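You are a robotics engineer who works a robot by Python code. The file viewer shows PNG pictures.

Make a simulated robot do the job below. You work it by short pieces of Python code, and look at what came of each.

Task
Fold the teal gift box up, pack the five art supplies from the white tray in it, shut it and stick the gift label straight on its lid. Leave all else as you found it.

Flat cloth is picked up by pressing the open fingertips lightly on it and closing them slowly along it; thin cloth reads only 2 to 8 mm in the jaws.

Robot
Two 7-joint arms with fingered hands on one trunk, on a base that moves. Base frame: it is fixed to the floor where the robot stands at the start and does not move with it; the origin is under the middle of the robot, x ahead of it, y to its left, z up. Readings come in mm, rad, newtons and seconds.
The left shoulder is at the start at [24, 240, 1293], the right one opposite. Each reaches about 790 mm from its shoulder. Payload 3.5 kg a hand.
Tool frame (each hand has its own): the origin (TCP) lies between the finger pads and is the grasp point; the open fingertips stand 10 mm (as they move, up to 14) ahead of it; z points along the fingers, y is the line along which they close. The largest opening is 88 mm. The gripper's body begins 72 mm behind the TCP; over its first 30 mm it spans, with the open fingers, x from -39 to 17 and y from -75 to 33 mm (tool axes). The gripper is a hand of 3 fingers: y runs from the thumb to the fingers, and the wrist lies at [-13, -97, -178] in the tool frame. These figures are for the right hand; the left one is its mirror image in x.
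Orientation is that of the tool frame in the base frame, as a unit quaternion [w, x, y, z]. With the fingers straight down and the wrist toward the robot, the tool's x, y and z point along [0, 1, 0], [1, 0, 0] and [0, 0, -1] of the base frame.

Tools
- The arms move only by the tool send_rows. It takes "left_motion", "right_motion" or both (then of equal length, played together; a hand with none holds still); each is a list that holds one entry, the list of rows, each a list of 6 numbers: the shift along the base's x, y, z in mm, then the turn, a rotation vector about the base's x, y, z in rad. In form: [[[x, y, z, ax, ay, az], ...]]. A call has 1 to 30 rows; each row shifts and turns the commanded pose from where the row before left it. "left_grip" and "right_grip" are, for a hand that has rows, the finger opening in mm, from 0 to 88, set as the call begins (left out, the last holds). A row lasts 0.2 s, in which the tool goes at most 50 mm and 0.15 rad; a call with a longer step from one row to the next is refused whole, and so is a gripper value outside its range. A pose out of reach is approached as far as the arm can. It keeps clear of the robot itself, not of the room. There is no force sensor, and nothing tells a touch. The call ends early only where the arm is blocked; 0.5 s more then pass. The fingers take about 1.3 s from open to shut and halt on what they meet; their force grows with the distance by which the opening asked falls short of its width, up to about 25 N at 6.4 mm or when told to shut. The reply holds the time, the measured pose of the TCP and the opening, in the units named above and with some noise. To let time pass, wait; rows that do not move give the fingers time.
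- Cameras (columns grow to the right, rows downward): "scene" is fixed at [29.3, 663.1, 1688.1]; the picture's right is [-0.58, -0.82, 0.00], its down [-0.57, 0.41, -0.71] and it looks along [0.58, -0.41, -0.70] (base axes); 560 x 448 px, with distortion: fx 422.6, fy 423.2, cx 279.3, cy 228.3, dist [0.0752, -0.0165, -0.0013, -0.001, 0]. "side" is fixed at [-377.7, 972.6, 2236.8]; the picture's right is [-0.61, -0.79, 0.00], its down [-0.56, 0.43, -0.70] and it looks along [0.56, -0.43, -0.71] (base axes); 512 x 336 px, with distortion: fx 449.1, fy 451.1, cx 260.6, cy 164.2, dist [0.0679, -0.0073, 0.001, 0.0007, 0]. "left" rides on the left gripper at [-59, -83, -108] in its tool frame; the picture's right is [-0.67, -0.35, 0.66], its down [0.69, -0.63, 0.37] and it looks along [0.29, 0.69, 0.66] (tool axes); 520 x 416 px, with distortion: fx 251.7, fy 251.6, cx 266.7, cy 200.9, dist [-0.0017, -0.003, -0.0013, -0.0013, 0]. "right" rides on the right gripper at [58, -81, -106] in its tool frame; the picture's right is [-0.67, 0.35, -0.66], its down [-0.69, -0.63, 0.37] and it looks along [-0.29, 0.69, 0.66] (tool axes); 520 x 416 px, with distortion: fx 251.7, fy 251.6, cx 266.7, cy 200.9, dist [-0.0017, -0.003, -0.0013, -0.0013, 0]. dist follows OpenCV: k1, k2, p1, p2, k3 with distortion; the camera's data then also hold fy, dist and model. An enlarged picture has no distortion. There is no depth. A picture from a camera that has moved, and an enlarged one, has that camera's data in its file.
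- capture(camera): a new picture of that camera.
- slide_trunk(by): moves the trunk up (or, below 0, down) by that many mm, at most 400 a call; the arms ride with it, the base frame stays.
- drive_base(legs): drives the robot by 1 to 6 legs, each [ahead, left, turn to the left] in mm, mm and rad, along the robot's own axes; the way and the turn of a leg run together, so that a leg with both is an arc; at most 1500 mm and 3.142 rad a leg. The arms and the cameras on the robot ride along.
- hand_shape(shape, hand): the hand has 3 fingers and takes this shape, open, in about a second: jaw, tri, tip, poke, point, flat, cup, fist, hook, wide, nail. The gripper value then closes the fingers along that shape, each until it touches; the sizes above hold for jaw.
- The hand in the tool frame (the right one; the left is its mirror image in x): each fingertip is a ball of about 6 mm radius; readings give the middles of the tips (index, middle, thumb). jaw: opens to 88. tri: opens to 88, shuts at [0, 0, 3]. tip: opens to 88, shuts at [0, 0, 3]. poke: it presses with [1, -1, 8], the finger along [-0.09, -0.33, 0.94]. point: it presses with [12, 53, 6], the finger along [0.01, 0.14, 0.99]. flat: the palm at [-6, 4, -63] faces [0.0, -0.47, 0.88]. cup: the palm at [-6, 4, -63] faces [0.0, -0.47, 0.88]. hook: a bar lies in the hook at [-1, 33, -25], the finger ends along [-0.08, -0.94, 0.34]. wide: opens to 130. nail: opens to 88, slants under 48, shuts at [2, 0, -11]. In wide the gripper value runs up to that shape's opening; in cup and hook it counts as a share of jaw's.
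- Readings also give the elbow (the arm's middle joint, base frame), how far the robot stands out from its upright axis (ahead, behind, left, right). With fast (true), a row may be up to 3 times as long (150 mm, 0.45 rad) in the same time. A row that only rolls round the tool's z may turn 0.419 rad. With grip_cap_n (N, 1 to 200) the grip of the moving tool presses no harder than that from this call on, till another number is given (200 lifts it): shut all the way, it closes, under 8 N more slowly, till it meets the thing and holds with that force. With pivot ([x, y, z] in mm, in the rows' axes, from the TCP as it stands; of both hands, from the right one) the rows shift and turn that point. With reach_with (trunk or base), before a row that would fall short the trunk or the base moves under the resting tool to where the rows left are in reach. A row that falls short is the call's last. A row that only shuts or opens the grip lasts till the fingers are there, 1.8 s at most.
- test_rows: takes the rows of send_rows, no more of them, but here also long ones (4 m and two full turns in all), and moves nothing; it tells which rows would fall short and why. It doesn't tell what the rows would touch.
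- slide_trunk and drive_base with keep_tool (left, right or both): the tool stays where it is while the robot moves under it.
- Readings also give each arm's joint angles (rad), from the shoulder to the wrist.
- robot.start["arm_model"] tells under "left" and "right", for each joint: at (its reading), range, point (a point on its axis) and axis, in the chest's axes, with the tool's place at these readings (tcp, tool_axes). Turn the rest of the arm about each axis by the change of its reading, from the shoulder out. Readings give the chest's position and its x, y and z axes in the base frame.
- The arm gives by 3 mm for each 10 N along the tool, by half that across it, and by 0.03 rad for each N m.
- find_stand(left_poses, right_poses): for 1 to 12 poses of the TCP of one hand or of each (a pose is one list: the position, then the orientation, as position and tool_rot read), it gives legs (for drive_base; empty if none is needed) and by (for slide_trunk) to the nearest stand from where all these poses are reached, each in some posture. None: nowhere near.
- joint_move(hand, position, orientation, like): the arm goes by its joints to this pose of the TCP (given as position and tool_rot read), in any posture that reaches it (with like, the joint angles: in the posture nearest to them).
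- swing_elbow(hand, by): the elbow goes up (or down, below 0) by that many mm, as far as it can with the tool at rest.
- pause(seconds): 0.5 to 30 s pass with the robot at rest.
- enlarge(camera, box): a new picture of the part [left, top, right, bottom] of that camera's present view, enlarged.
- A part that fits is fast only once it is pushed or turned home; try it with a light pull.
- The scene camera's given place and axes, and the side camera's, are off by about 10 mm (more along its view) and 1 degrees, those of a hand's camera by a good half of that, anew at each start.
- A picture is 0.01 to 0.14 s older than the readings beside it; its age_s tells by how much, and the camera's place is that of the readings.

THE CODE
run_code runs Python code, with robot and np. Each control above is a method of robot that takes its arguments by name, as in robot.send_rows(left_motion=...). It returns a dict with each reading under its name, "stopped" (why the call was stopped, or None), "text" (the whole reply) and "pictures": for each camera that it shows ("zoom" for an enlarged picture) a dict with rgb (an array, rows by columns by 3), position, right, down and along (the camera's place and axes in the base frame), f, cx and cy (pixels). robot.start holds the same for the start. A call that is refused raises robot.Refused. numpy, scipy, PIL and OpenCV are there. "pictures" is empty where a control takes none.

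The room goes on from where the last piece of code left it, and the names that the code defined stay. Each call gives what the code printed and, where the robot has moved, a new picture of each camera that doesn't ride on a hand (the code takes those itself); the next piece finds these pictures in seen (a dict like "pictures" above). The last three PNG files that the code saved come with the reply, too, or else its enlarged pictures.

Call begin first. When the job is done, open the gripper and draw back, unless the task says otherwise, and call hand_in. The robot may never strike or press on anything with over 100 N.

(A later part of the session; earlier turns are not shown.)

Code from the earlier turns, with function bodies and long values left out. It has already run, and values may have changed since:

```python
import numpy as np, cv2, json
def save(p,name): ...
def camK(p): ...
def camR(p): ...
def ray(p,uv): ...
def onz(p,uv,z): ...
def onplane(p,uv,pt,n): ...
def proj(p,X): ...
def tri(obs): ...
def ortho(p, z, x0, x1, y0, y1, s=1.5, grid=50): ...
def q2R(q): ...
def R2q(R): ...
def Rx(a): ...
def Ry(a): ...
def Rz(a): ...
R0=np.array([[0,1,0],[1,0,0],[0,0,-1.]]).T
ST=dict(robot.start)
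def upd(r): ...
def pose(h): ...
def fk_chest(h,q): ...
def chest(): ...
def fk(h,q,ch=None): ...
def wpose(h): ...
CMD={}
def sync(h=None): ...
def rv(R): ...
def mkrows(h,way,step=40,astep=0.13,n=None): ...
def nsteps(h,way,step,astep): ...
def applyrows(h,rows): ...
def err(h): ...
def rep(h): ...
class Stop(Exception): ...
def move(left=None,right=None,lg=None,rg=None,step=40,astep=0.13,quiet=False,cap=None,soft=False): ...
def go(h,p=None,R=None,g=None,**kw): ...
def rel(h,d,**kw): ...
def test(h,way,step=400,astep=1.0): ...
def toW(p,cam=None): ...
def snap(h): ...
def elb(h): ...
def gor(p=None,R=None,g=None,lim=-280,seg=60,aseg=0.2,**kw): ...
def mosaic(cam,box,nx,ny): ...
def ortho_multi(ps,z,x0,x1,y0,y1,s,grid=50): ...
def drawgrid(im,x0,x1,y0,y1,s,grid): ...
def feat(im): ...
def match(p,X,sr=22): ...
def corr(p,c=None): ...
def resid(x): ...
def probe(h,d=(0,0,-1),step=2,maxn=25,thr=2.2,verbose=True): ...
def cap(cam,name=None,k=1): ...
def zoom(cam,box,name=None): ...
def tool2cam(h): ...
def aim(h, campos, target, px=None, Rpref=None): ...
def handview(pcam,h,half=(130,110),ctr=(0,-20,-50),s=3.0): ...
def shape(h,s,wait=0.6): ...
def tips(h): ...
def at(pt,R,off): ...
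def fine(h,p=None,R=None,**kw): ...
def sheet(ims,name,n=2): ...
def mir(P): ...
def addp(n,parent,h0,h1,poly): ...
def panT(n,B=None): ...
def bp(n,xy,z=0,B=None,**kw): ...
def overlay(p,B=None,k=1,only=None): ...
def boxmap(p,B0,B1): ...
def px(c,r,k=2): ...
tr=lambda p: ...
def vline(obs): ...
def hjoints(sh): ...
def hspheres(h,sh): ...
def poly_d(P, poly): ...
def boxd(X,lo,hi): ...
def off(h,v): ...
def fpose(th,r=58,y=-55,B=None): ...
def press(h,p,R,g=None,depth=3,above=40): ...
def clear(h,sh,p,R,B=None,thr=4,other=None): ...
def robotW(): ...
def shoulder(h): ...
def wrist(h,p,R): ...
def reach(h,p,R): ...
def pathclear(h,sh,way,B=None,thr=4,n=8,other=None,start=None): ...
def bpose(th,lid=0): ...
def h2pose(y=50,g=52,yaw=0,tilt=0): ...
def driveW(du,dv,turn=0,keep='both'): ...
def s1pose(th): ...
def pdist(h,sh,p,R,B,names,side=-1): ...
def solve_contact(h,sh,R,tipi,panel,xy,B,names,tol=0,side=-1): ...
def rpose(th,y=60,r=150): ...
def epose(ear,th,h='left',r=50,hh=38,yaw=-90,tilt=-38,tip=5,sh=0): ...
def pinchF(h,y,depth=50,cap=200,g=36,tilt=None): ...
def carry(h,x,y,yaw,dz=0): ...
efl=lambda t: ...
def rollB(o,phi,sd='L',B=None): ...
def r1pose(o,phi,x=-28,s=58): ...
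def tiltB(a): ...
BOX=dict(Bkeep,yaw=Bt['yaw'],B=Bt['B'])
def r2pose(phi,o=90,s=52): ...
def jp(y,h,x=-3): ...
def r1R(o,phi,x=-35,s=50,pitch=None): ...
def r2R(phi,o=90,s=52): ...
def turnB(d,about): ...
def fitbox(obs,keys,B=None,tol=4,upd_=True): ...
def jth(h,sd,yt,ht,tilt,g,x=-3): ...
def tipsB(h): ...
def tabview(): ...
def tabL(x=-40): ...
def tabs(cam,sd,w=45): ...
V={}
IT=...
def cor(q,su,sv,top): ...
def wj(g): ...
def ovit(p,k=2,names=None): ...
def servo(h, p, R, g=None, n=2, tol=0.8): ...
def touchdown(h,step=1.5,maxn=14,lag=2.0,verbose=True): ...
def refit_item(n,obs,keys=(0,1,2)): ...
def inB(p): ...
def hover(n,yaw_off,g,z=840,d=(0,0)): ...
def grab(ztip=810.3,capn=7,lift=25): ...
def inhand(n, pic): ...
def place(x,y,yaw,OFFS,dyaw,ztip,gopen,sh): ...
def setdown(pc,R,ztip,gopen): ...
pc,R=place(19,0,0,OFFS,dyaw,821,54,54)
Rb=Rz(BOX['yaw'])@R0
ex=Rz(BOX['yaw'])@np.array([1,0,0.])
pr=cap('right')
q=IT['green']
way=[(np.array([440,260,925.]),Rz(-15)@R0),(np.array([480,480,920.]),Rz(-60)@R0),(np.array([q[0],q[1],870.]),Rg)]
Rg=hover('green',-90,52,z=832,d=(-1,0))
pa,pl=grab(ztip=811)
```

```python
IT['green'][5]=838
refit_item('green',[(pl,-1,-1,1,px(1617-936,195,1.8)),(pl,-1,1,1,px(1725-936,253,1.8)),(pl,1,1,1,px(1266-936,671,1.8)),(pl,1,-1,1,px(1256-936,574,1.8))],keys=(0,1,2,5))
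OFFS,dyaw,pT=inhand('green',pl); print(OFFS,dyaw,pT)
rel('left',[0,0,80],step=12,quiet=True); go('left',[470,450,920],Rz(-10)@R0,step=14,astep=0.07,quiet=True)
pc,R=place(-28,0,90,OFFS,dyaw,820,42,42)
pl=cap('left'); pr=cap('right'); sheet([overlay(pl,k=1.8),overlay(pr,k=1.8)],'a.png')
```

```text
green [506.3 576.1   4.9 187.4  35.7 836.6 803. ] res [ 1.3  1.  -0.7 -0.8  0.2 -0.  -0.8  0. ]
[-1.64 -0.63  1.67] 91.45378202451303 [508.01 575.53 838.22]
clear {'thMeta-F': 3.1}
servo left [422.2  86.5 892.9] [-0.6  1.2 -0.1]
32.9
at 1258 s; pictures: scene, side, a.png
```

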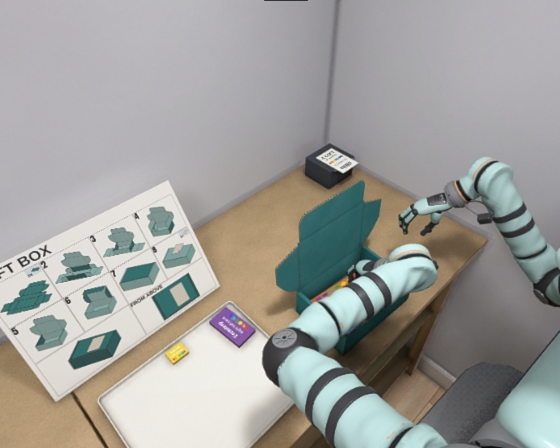

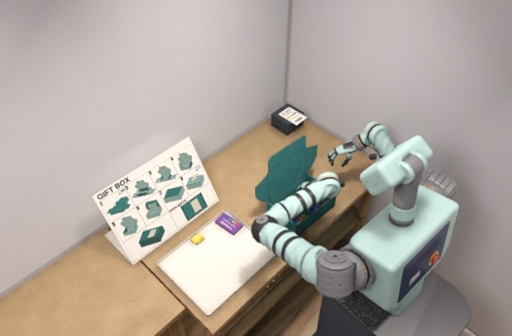

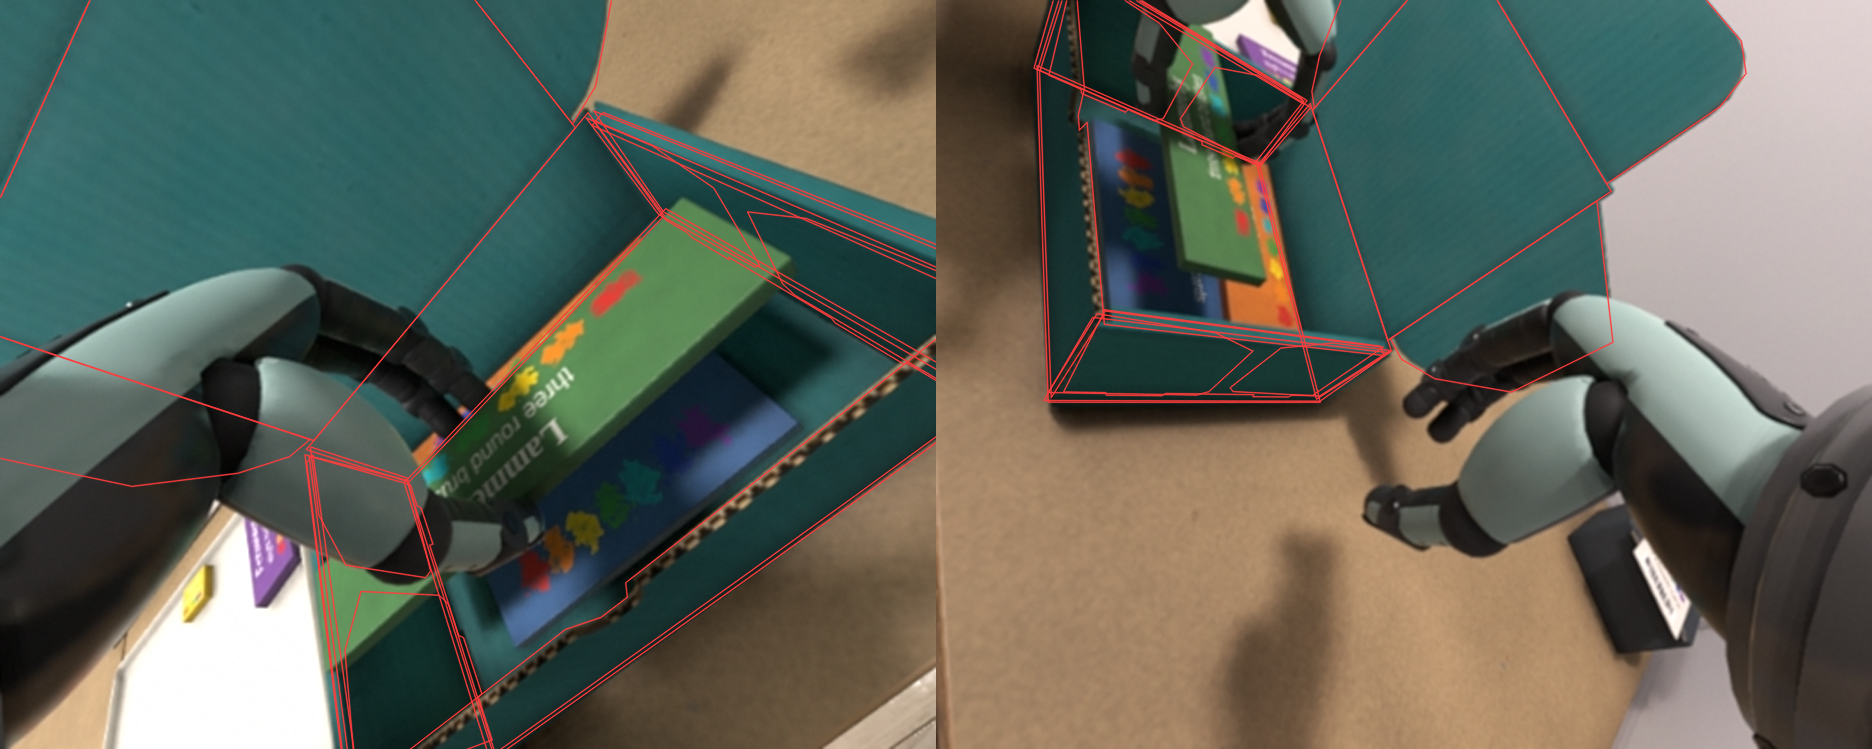

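```python
setdown(pc,R,820,42)
rel('left',[8,0,80],step=20)
pl=cap('left'); pr=cap('right'); sheet([overlay(pl,k=1.8),overlay(pr,k=1.8)],'a.png')
```

```text
servo left [423.2  84.8 831.7] [ 0.3 -0.5  0.7]
set 33.0 [[-6.8, -3.5, 16.0], [-6.4, 9.6, 16.8], [-52.7, 1.6, 15.6]]
left: p=[430.35  85.33 923.4 ] err=[-3.03 -1.37  2.  ] rot=[-0.2  -0.3  -0.31] w=41.3 elbow=[ 361.06  391.94 1081.1 ] q=[1.395, 0.298, -1.216, 1.794, 1.361, -2.121, 2.321]
at 1269 s; pictures: scene, side, a.png
```

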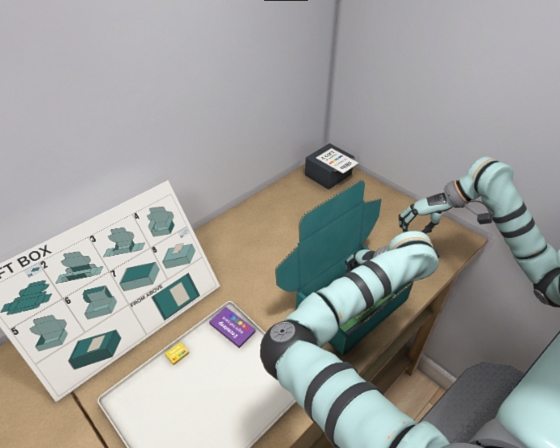

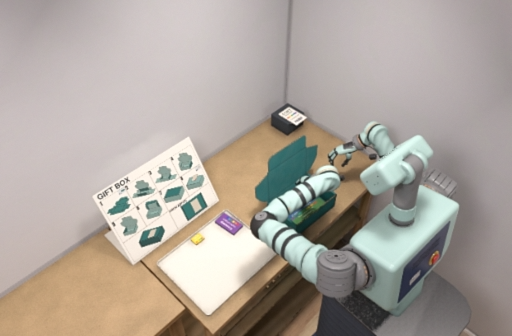

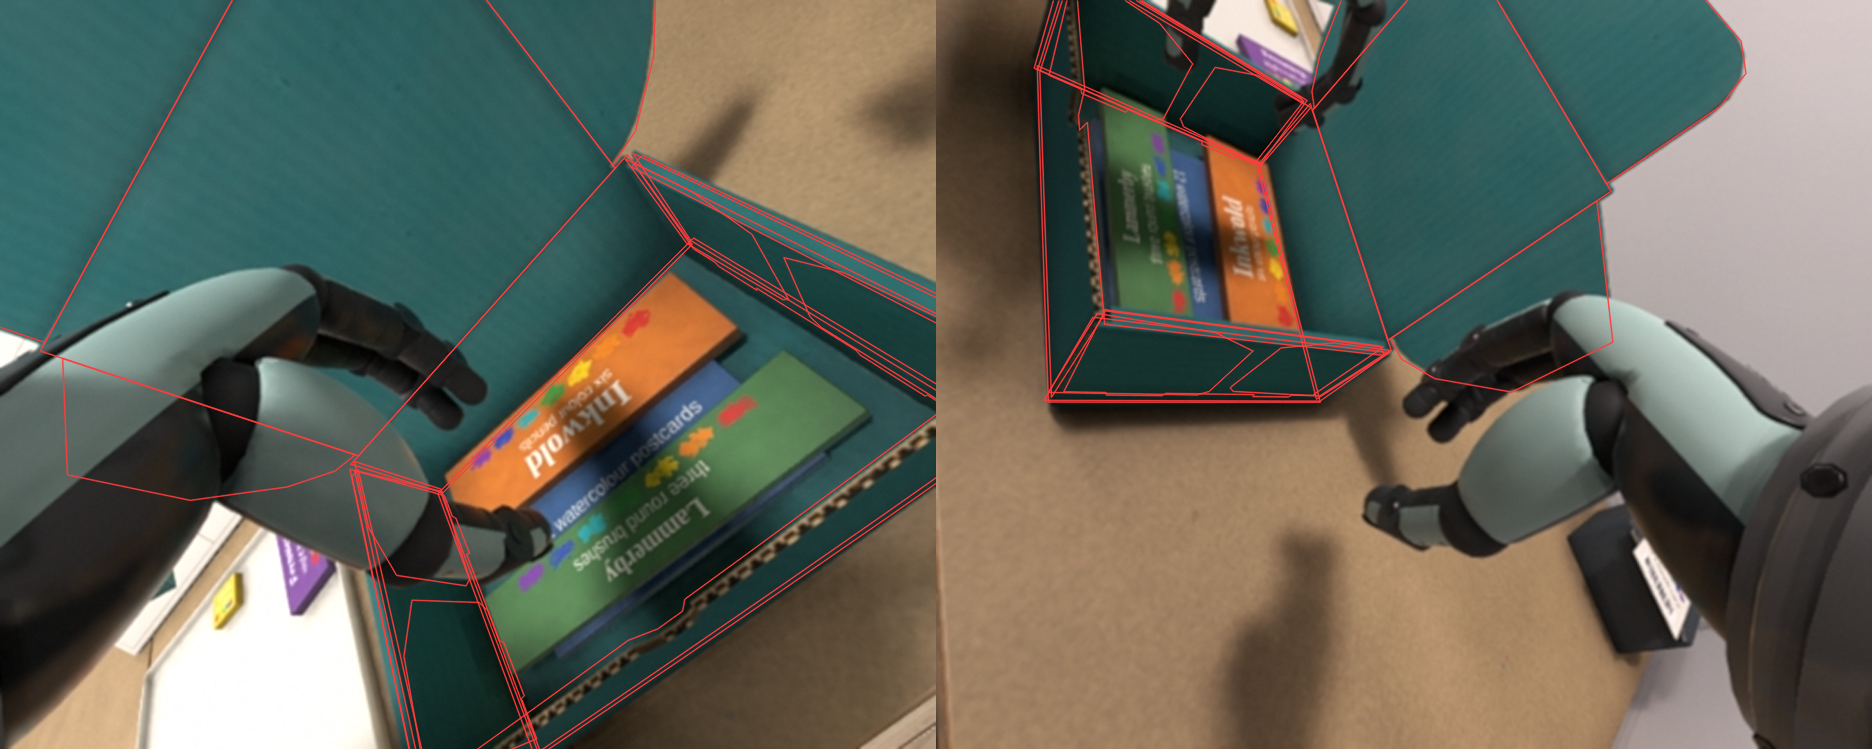

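```python
IT['green'][5]=821
refit_item('green',[(pl,-1,-1,1,px(784,351,1.8)),(pl,-1,1,1,px(866,412,1.8))],keys=(0,1,2)); print(inB([*IT['green'][:2],822]))
q=IT['purple']; Rg=Rz(q[2]-90)@R0
way=[(np.array([440,260,925.]),Rz(-25)@R0),(np.array([480,370,920.]),Rz(-70)@R0),(np.array([590,350,880.]),Rg)]
print(pathclear('left',42,way,thr=15))
print(test('left',way+[(np.array([q[0],q[1],813.]),Rg)])[:400])
y=IT['yellow']; print(test('left',way+[(np.array([y[0],y[1],813.]),Rz(y[2]-90)@R0)])[:600])
move(left=way,lg=68); upd(robot.pause(seconds=0.5)); pl=cap('left'); save(ovit(pl,2,['purple','yellow']),'a.png')
zs=zoom('scene',[190,290,280,365]); save(cv2.resize(zs['rgb'],None,fx=2,fy=2),'b.png')
```

```text
green [419.3  87.   85.  187.4  35.7 821.  803. ] res [ 0.3  0.4 -0.2 -0.3]
[-31.   3.  19.]
{}
every row is in reach
left fingertips at the last pose, as now bent (base frame): [[548.0, 396.0, 811.0], [562.0, 400.0, 811.0], [540.0, 450.0, 811.0]]
left hand would fall short: row 4 (row 4: the arm is stretched; short by 44.0 mm and 0.052 rad; the last pose is in reach with the trunk moved by -150.0 mm; with reach_with the robot looks for a place from which the rows are in reach)
left fingertips at the last pose, as now bent (base frame): [[556.0, 530.0, 811.0], [570.0, 533.0, 811.0], [555.0, 585.0, 811.0]]
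left: p=[586.55 349.85 880.1 ] err=[-3.45 -0.15  0.1 ] rot=[-0.11  0.12 -0.19] w=69.7 elbow=[ 324.05  564.86 1077.6 ] q=[1.14, 0.817, -0.888, 1.129, 2.211, -1.419, -0.675]
at 1273 s; pictures: scene, side, a.png, b.png
```

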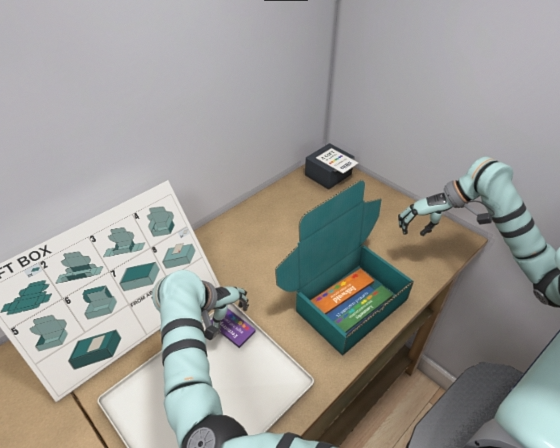

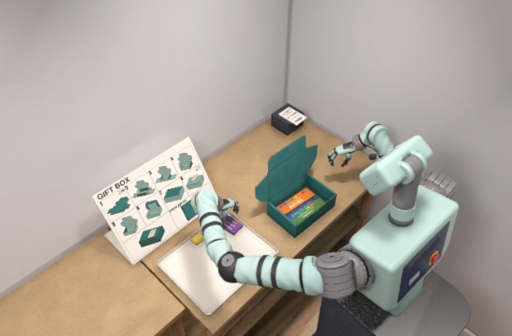

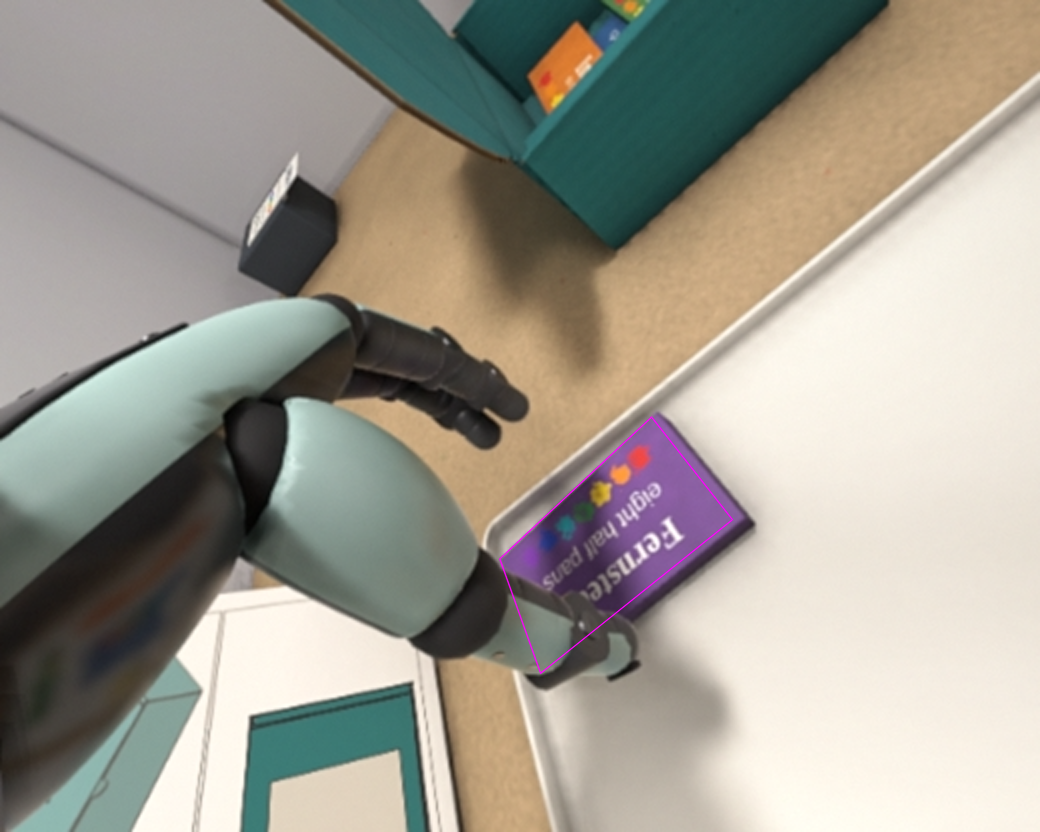

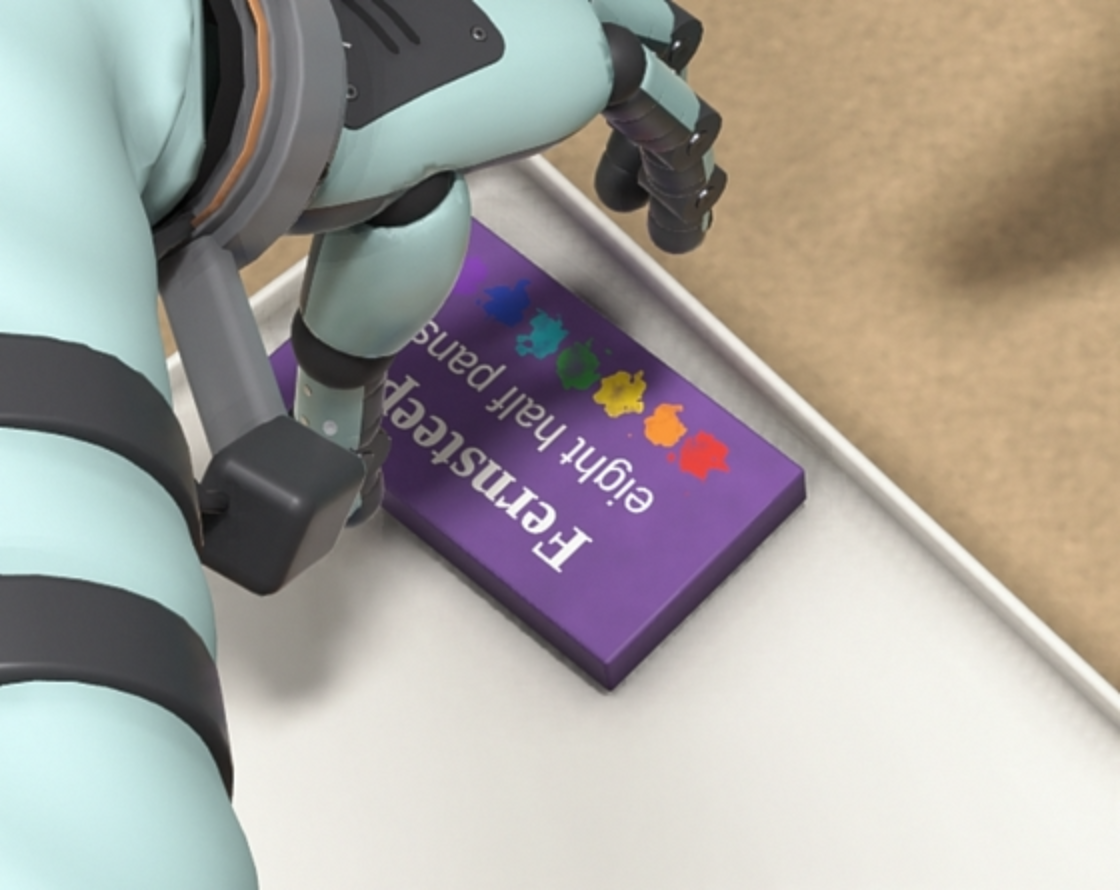

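```python
IT['purple'][6]=803
refit_item('purple',[(pl,-1,-1,1,px(657,413)),(pl,-1,1,1,px(743,519)),(zs,-1,-1,1,px(803,472)),(zs,-1,1,1,px(609,661)),(V['s'],1,-1,1,px(776,191,2.4)),(V['s'],1,1,1,px(675,280,2.4)),(V['b'],1,1,1,px(975,109,2.4))],keys=(0,1,2,3,4,5))
q=IT['purple']; Rg=Rz(q[2]-50)@R0
servo('left',[q[0]+8,q[1]-6,q[5]+18],Rg,g=10,n=1)
rel('left',[0,0,q[5]+8-3-tips('left')[:,2].mean()],step=3,quiet=True); upd(robot.pause(seconds=0.5)); print(tips('left').round(1).tolist(),err('left')[0])
rel('left',[-30,26,0],step=3,quiet=True); print(tips('left').round(1).tolist())
pl=cap('left'); save(ovit(pl,2,['purple','yellow']),'a.png')
```

```text
purple [606.2 335.6   5.4  99.2  54.5 814.5 803. ] res [-1.5 -0.7 -2.6 -1.6  0.   0.7 -0.8  1.8 -0.4  0.2  0.3 -0.2  0.1  0. ]
servo left [612.7 329.1 831.9] [-1.5 -0.5 -0.6]
[[618.5, 317.6, 821.3], [627.8, 327.6, 822.4], [606.4, 338.6, 822.7]] [-3.46 -1.74  1.77]
[[589.1, 344.4, 823.5], [598.3, 353.7, 823.3], [576.9, 364.7, 823.6]]
at 1282 s; pictures: scene, side, a.png
```

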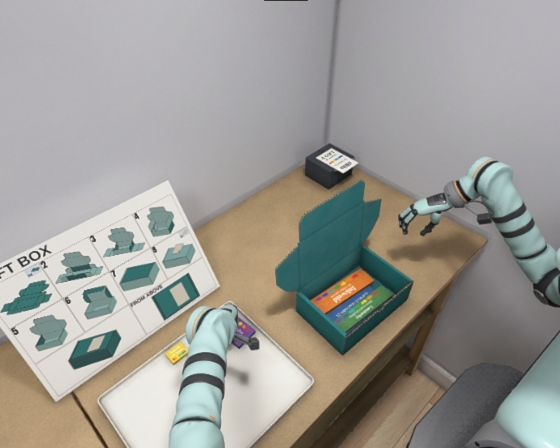

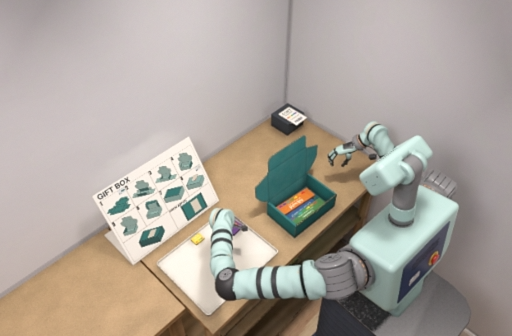

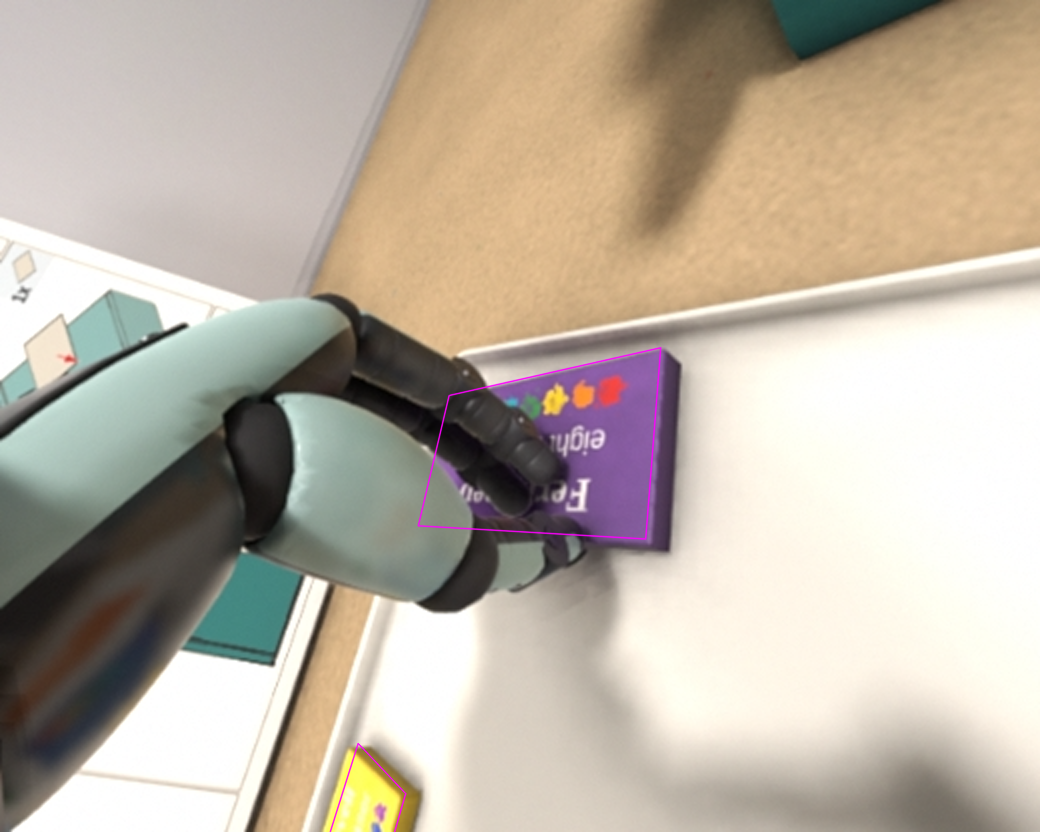

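```python
rel('left',[0,0,25],quiet=True)
Rg=Rz(q[2])@R0
servo('left',[q[0],q[1]-6,q[5]+20],Rg,g=72,n=1)
rel('left',[0,0,q[5]+6.5-3.5-tips('left')[:,2].mean()],step=3,quiet=True); upd(robot.pause(seconds=0.5)); print(tips('left').round(1).tolist(),err('left')[0])
rel('left',[-10,26,0],step=3,quiet=True); print(tips('left').round(1).tolist())
pl=cap('left'); save(ovit(pl,2,['purple','yellow']),'a.png')
```

```text
servo left [606.4 331.3 833.7] [ 0.2  1.7 -0.8]
[[648.0, 329.2, 822.0], [647.8, 343.9, 820.4], [564.2, 326.1, 821.3]] [-3.6  -3.33  3.28]
[[640.2, 353.3, 823.0], [640.0, 368.0, 821.4], [556.4, 350.6, 822.1]]
at 1290 s; pictures: scene, side, a.png
```

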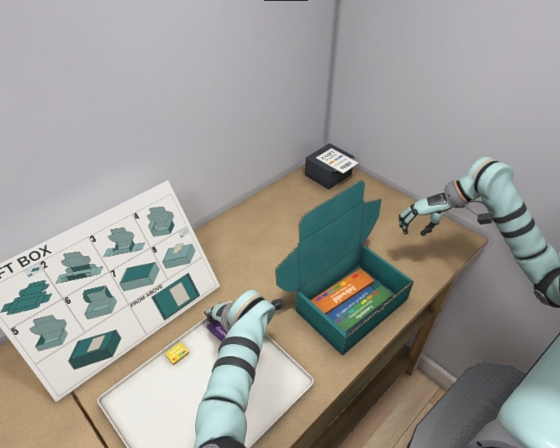

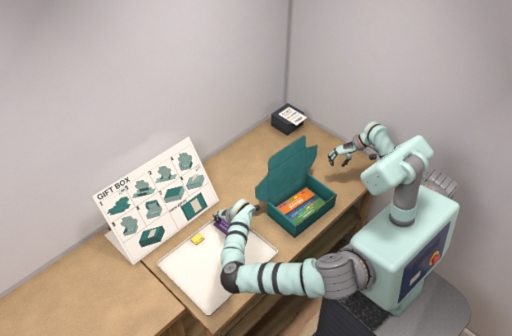

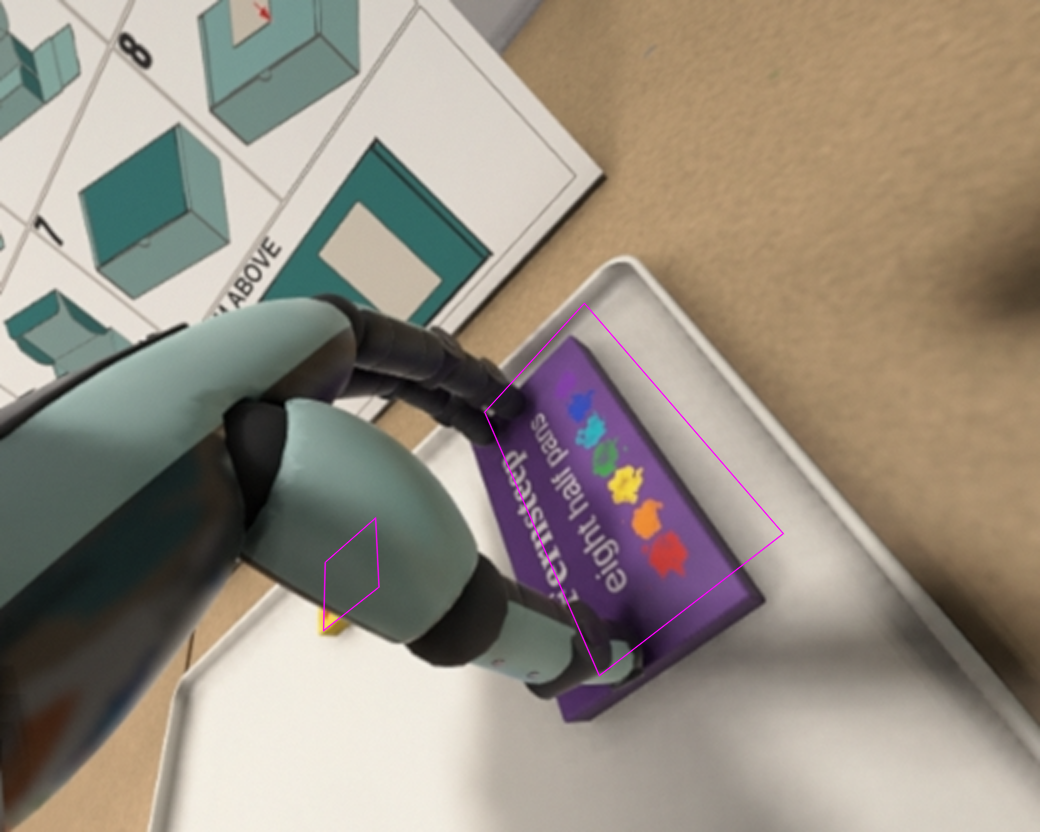

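```python
refit_item('purple',[(pl,1,-1,1,px(571,336)),(pl,-1,-1,1,px(754,590)),(pl,-1,1,1,px(566,720))],keys=(0,1,2))
rel('left',[0,0,40],step=10,quiet=True)
q=IT['purple']; go('left',[q[0],q[1],860],Rz(q[2]-90)@R0,astep=0.1,quiet=True)
Rg=hover('purple',-90,68,z=838,d=(-1,0)); pl=cap('left'); save(ovit(pl,2,['purple','yellow']),'a.png')
```

```text
purple [600.5 346.6   4.2  99.2  54.5 814.5 803. ] res [-0.7 -1.6 -1.2  0.8  1.8  0.2]
servo left [600.2 346.6 838.4] [0.7 0.  0.4]
at 1299 s; pictures: scene, side, a.png
```

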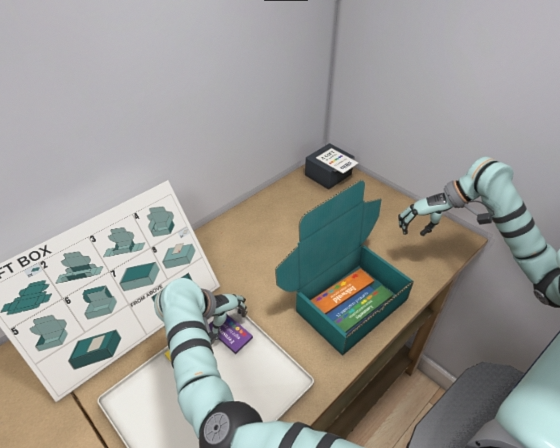

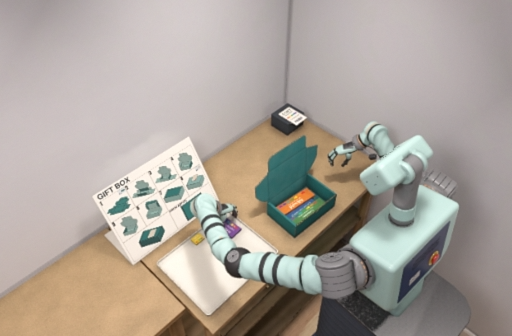

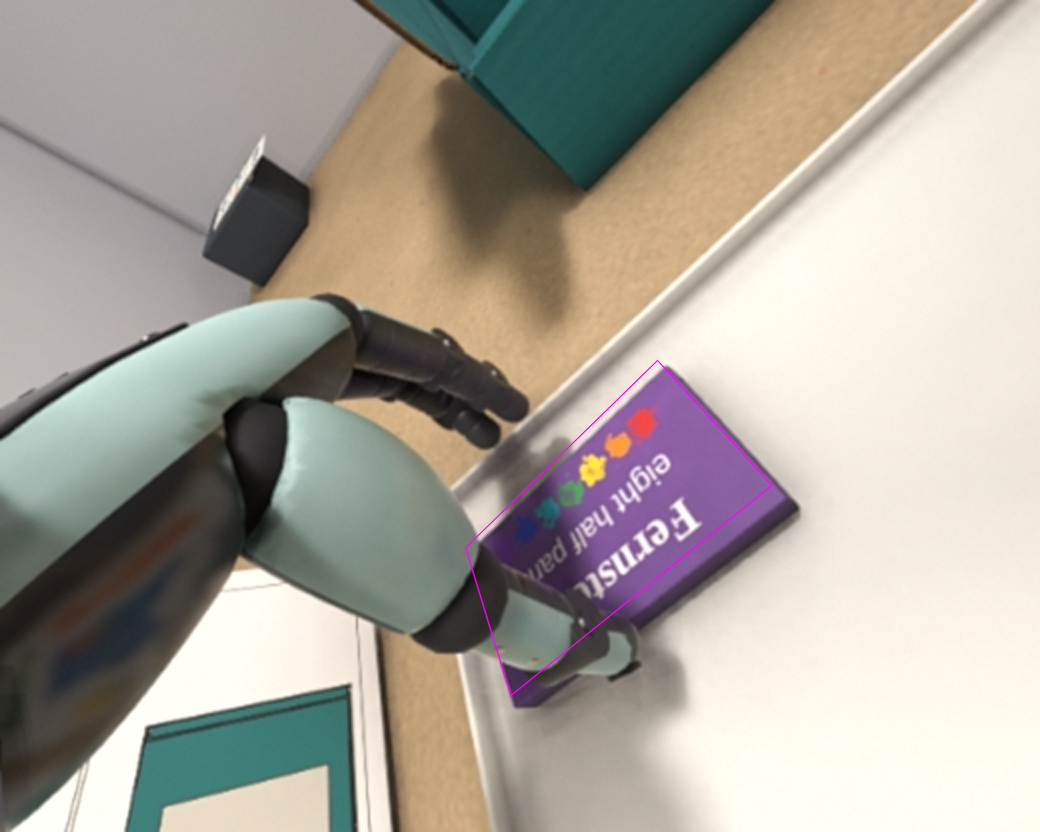

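```python
refit_item('purple',[(pl,-1,-1,1,px(667,367)),(pl,-1,1,1,px(788,503)),(pl,1,1,1,px(514,707))],keys=(0,1,2))
Rg=hover('purple',-90,68,z=834,d=(-1,0))
pa,pl=grab(ztip=811)
```

```text
purple [599.6 351.1   3.   99.2  54.5 814.5 803. ] res [ 0.9  0.3 -0.6 -0.4 -0.   0.2]
servo left [598.1 352.5 834.5] [-0.5  1.4  0.5]
down [[595.3, 311.4, 810.6], [609.5, 312.1, 811.2], [596.6, 392.0, 812.1]]
shut 51.8 [[594.6, 324.5, 811.0], [609.0, 324.8, 811.3], [597.4, 389.6, 812.1]]
up 51.8 [[596.3, 322.5, 835.6], [610.7, 322.8, 836.0], [599.3, 387.6, 836.7]]
at 1310 s; pictures: scene, side, a.png
```

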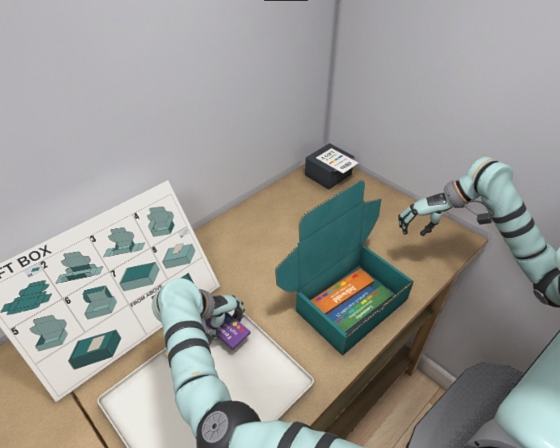

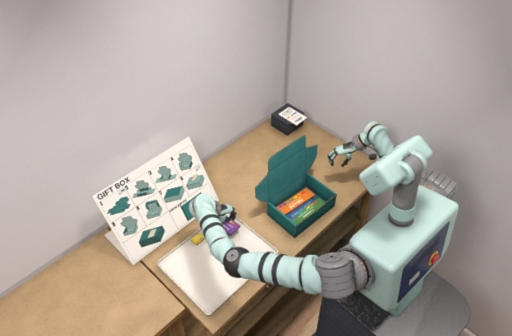

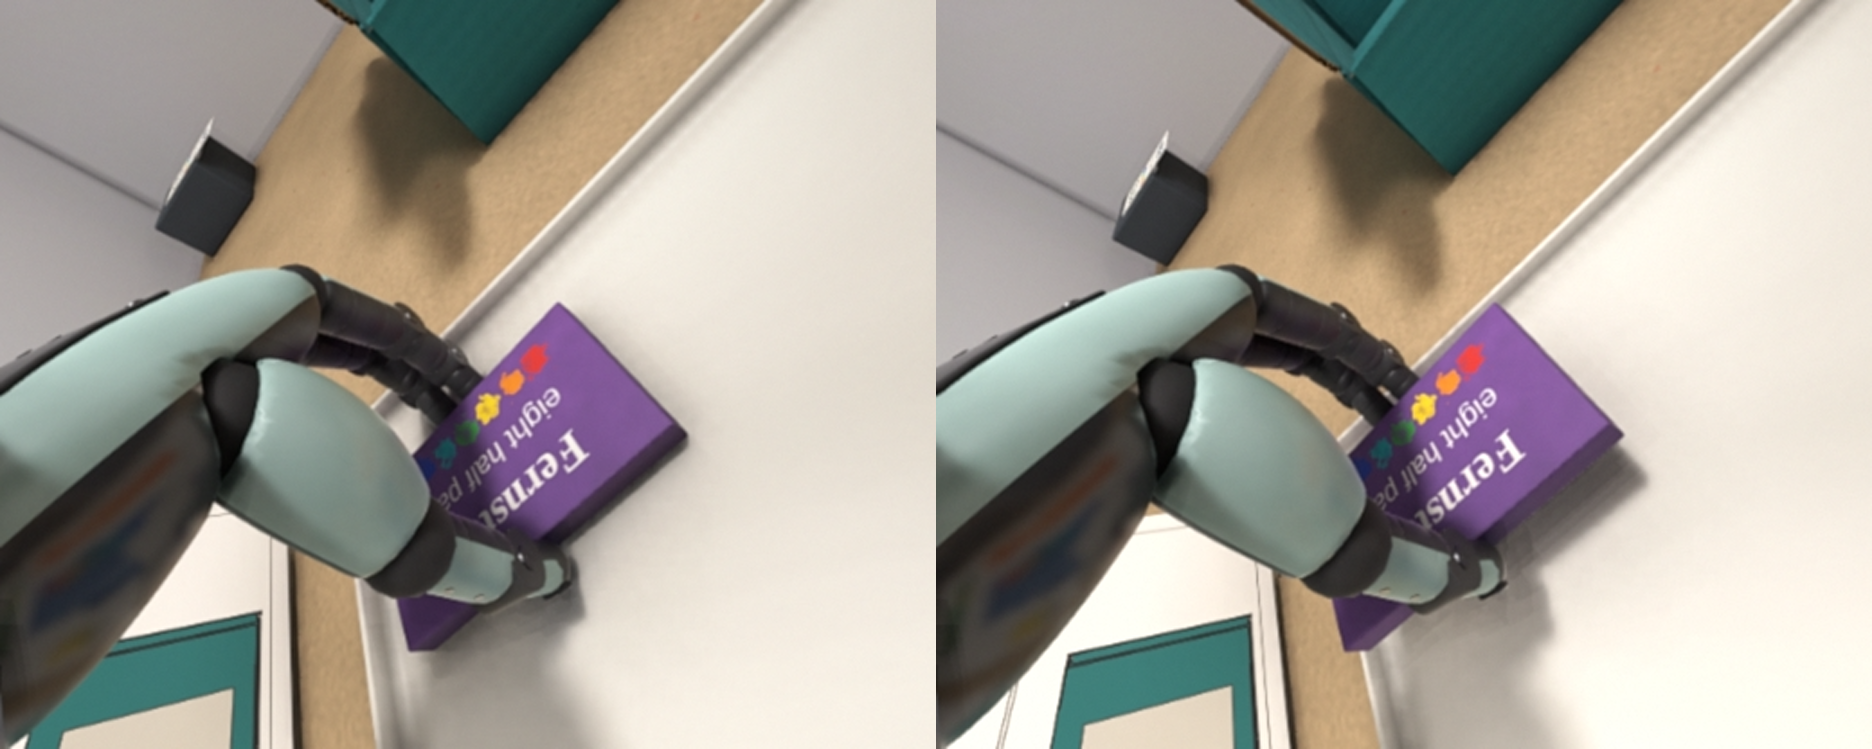

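```python
refit_item('purple',[(pa,-1,-1,1,px(558,302,1.8)),(pa,-1,1,1,px(677,425,1.8)),(pa,1,1,1,px(411,650,1.8))],keys=(0,1,2))
OFFS,dyaw,pT=inhand('purple',pa); print(OFFS,dyaw,pT)
rel('left',[0,0,60],step=12,quiet=True); go('left',[470,370,920],step=16,quiet=True)
pc,R=place(3,-28,0,OFFS,dyaw,830,62,62)
pl=cap('left'); pr=cap('right'); sheet([overlay(pl,k=1.8),overlay(pr,k=1.8)],'a.png')
```

```text
purple [598.5 358.1   4.   99.2  54.5 814.5 803. ] res [ 1.5  0.1 -1.1 -0.3  0.2  0.4]
[-0.64 -6.03 -1.24] 91.3186283063474 [599.43 352.1  813.31]
clear {}
servo left [451.5  48.1 893.5] [0.4 0.5 0.5]
51.8
at 1321 s; pictures: scene, side, a.png
```

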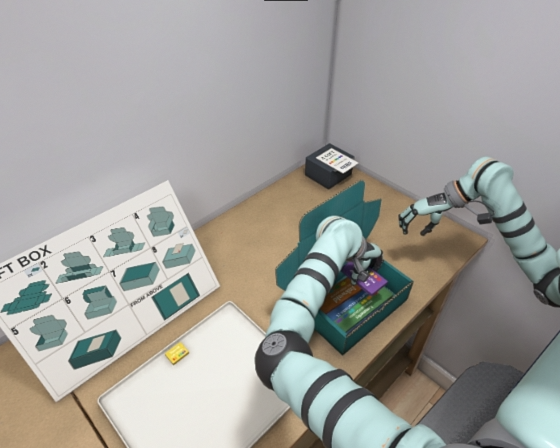

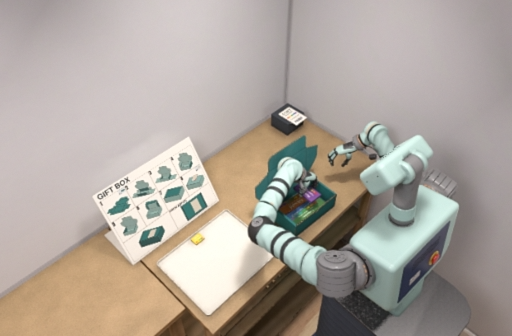

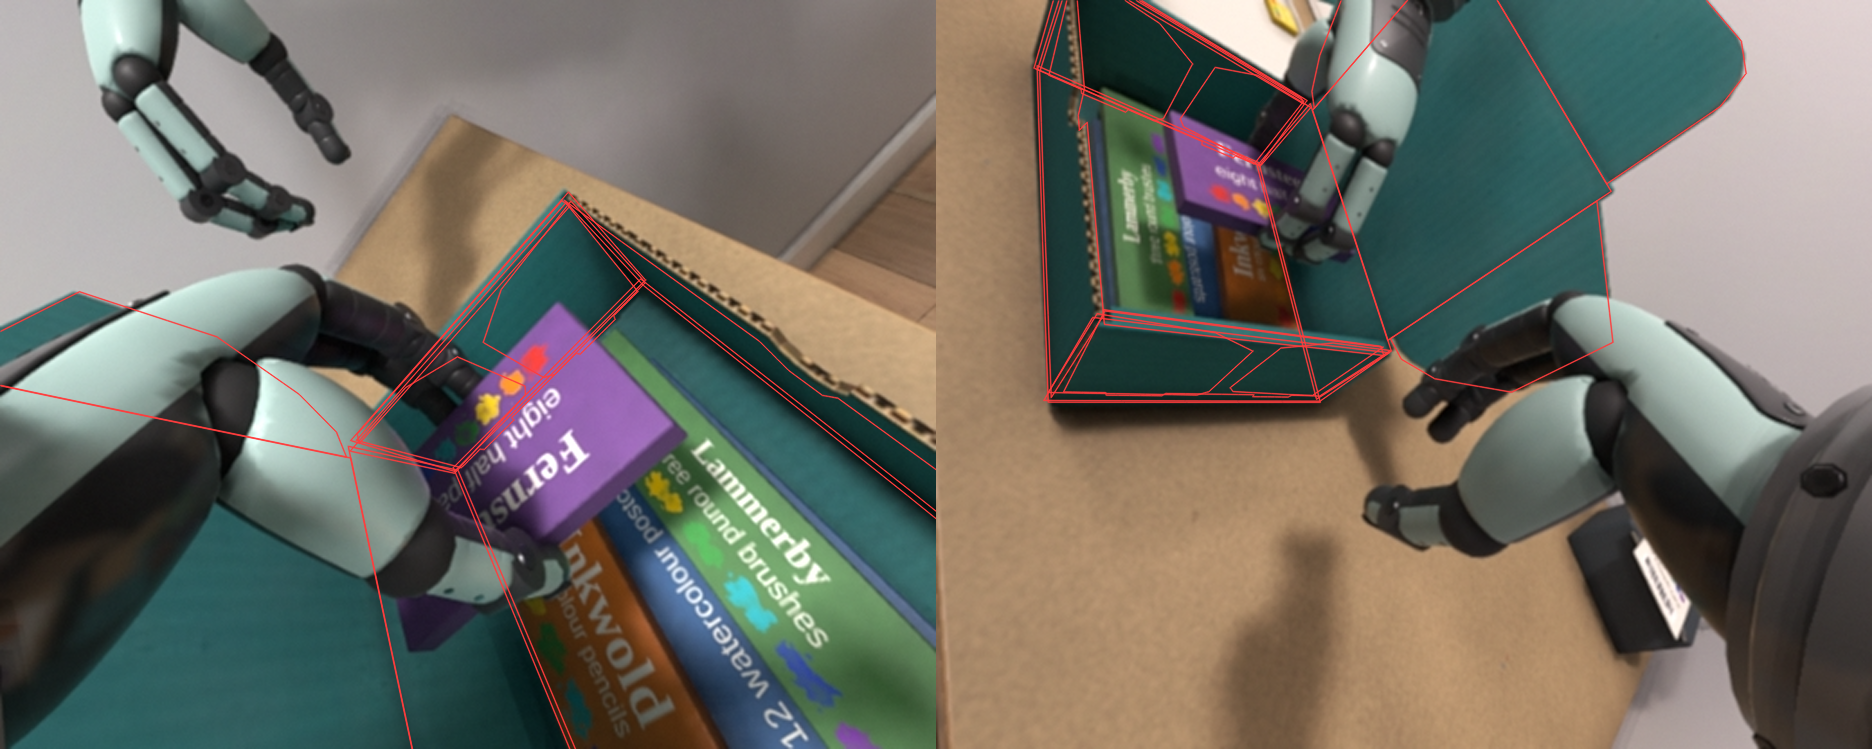

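```python
setdown(pc,R,830,68)
rel('left',[-8,0,80],step=20)
pl=cap('left'); pr=cap('right'); sheet([overlay(pl,k=1.8),overlay(pr,k=1.8)],'a.png')
move(left=[(np.array([440,250,930.]),CMD['left'][1]),(np.array([520,450,900.]),Rz(-85)@R0)],lg=54)
pl=cap('left'); save(ovit(pl,2,['yellow']),'b.png'); print(ST['stands out'],ST['trunk travel left (down, up)'])
```

```text
servo left [451.7  46.5 841.8] [ 0.6 -1.1  0.8]
set 51.8 [[-2.9, -63.0, 26.7], [11.5, -63.7, 27.1], [4.7, 1.7, 27.8]]
left: p=[442.17  44.27 934.5 ] err=[-5.1  -4.34  2.58] rot=[-0.21  0.14 -0.24] w=69.4 elbow=[ 366.28  411.47 1090.9 ] q=[1.398, 0.356, -1.082, 1.415, 1.861, -1.262, -0.045]
left: p=[518.78 448.06 902.7 ] err=[-1.22 -1.94  2.7 ] rot=[-0.68  0.25 -0.45] w=56.1 elbow=[ 256.71  655.51 1094.2 ] q=[0.925, 1.161, -0.771, 1.464, 2.351, -1.445, -0.702]
[571.0, 256.0, 546.0, 459.0] [-236.0, 219.0]
at 1335 s; pictures: scene, side, a.png, b.png
```

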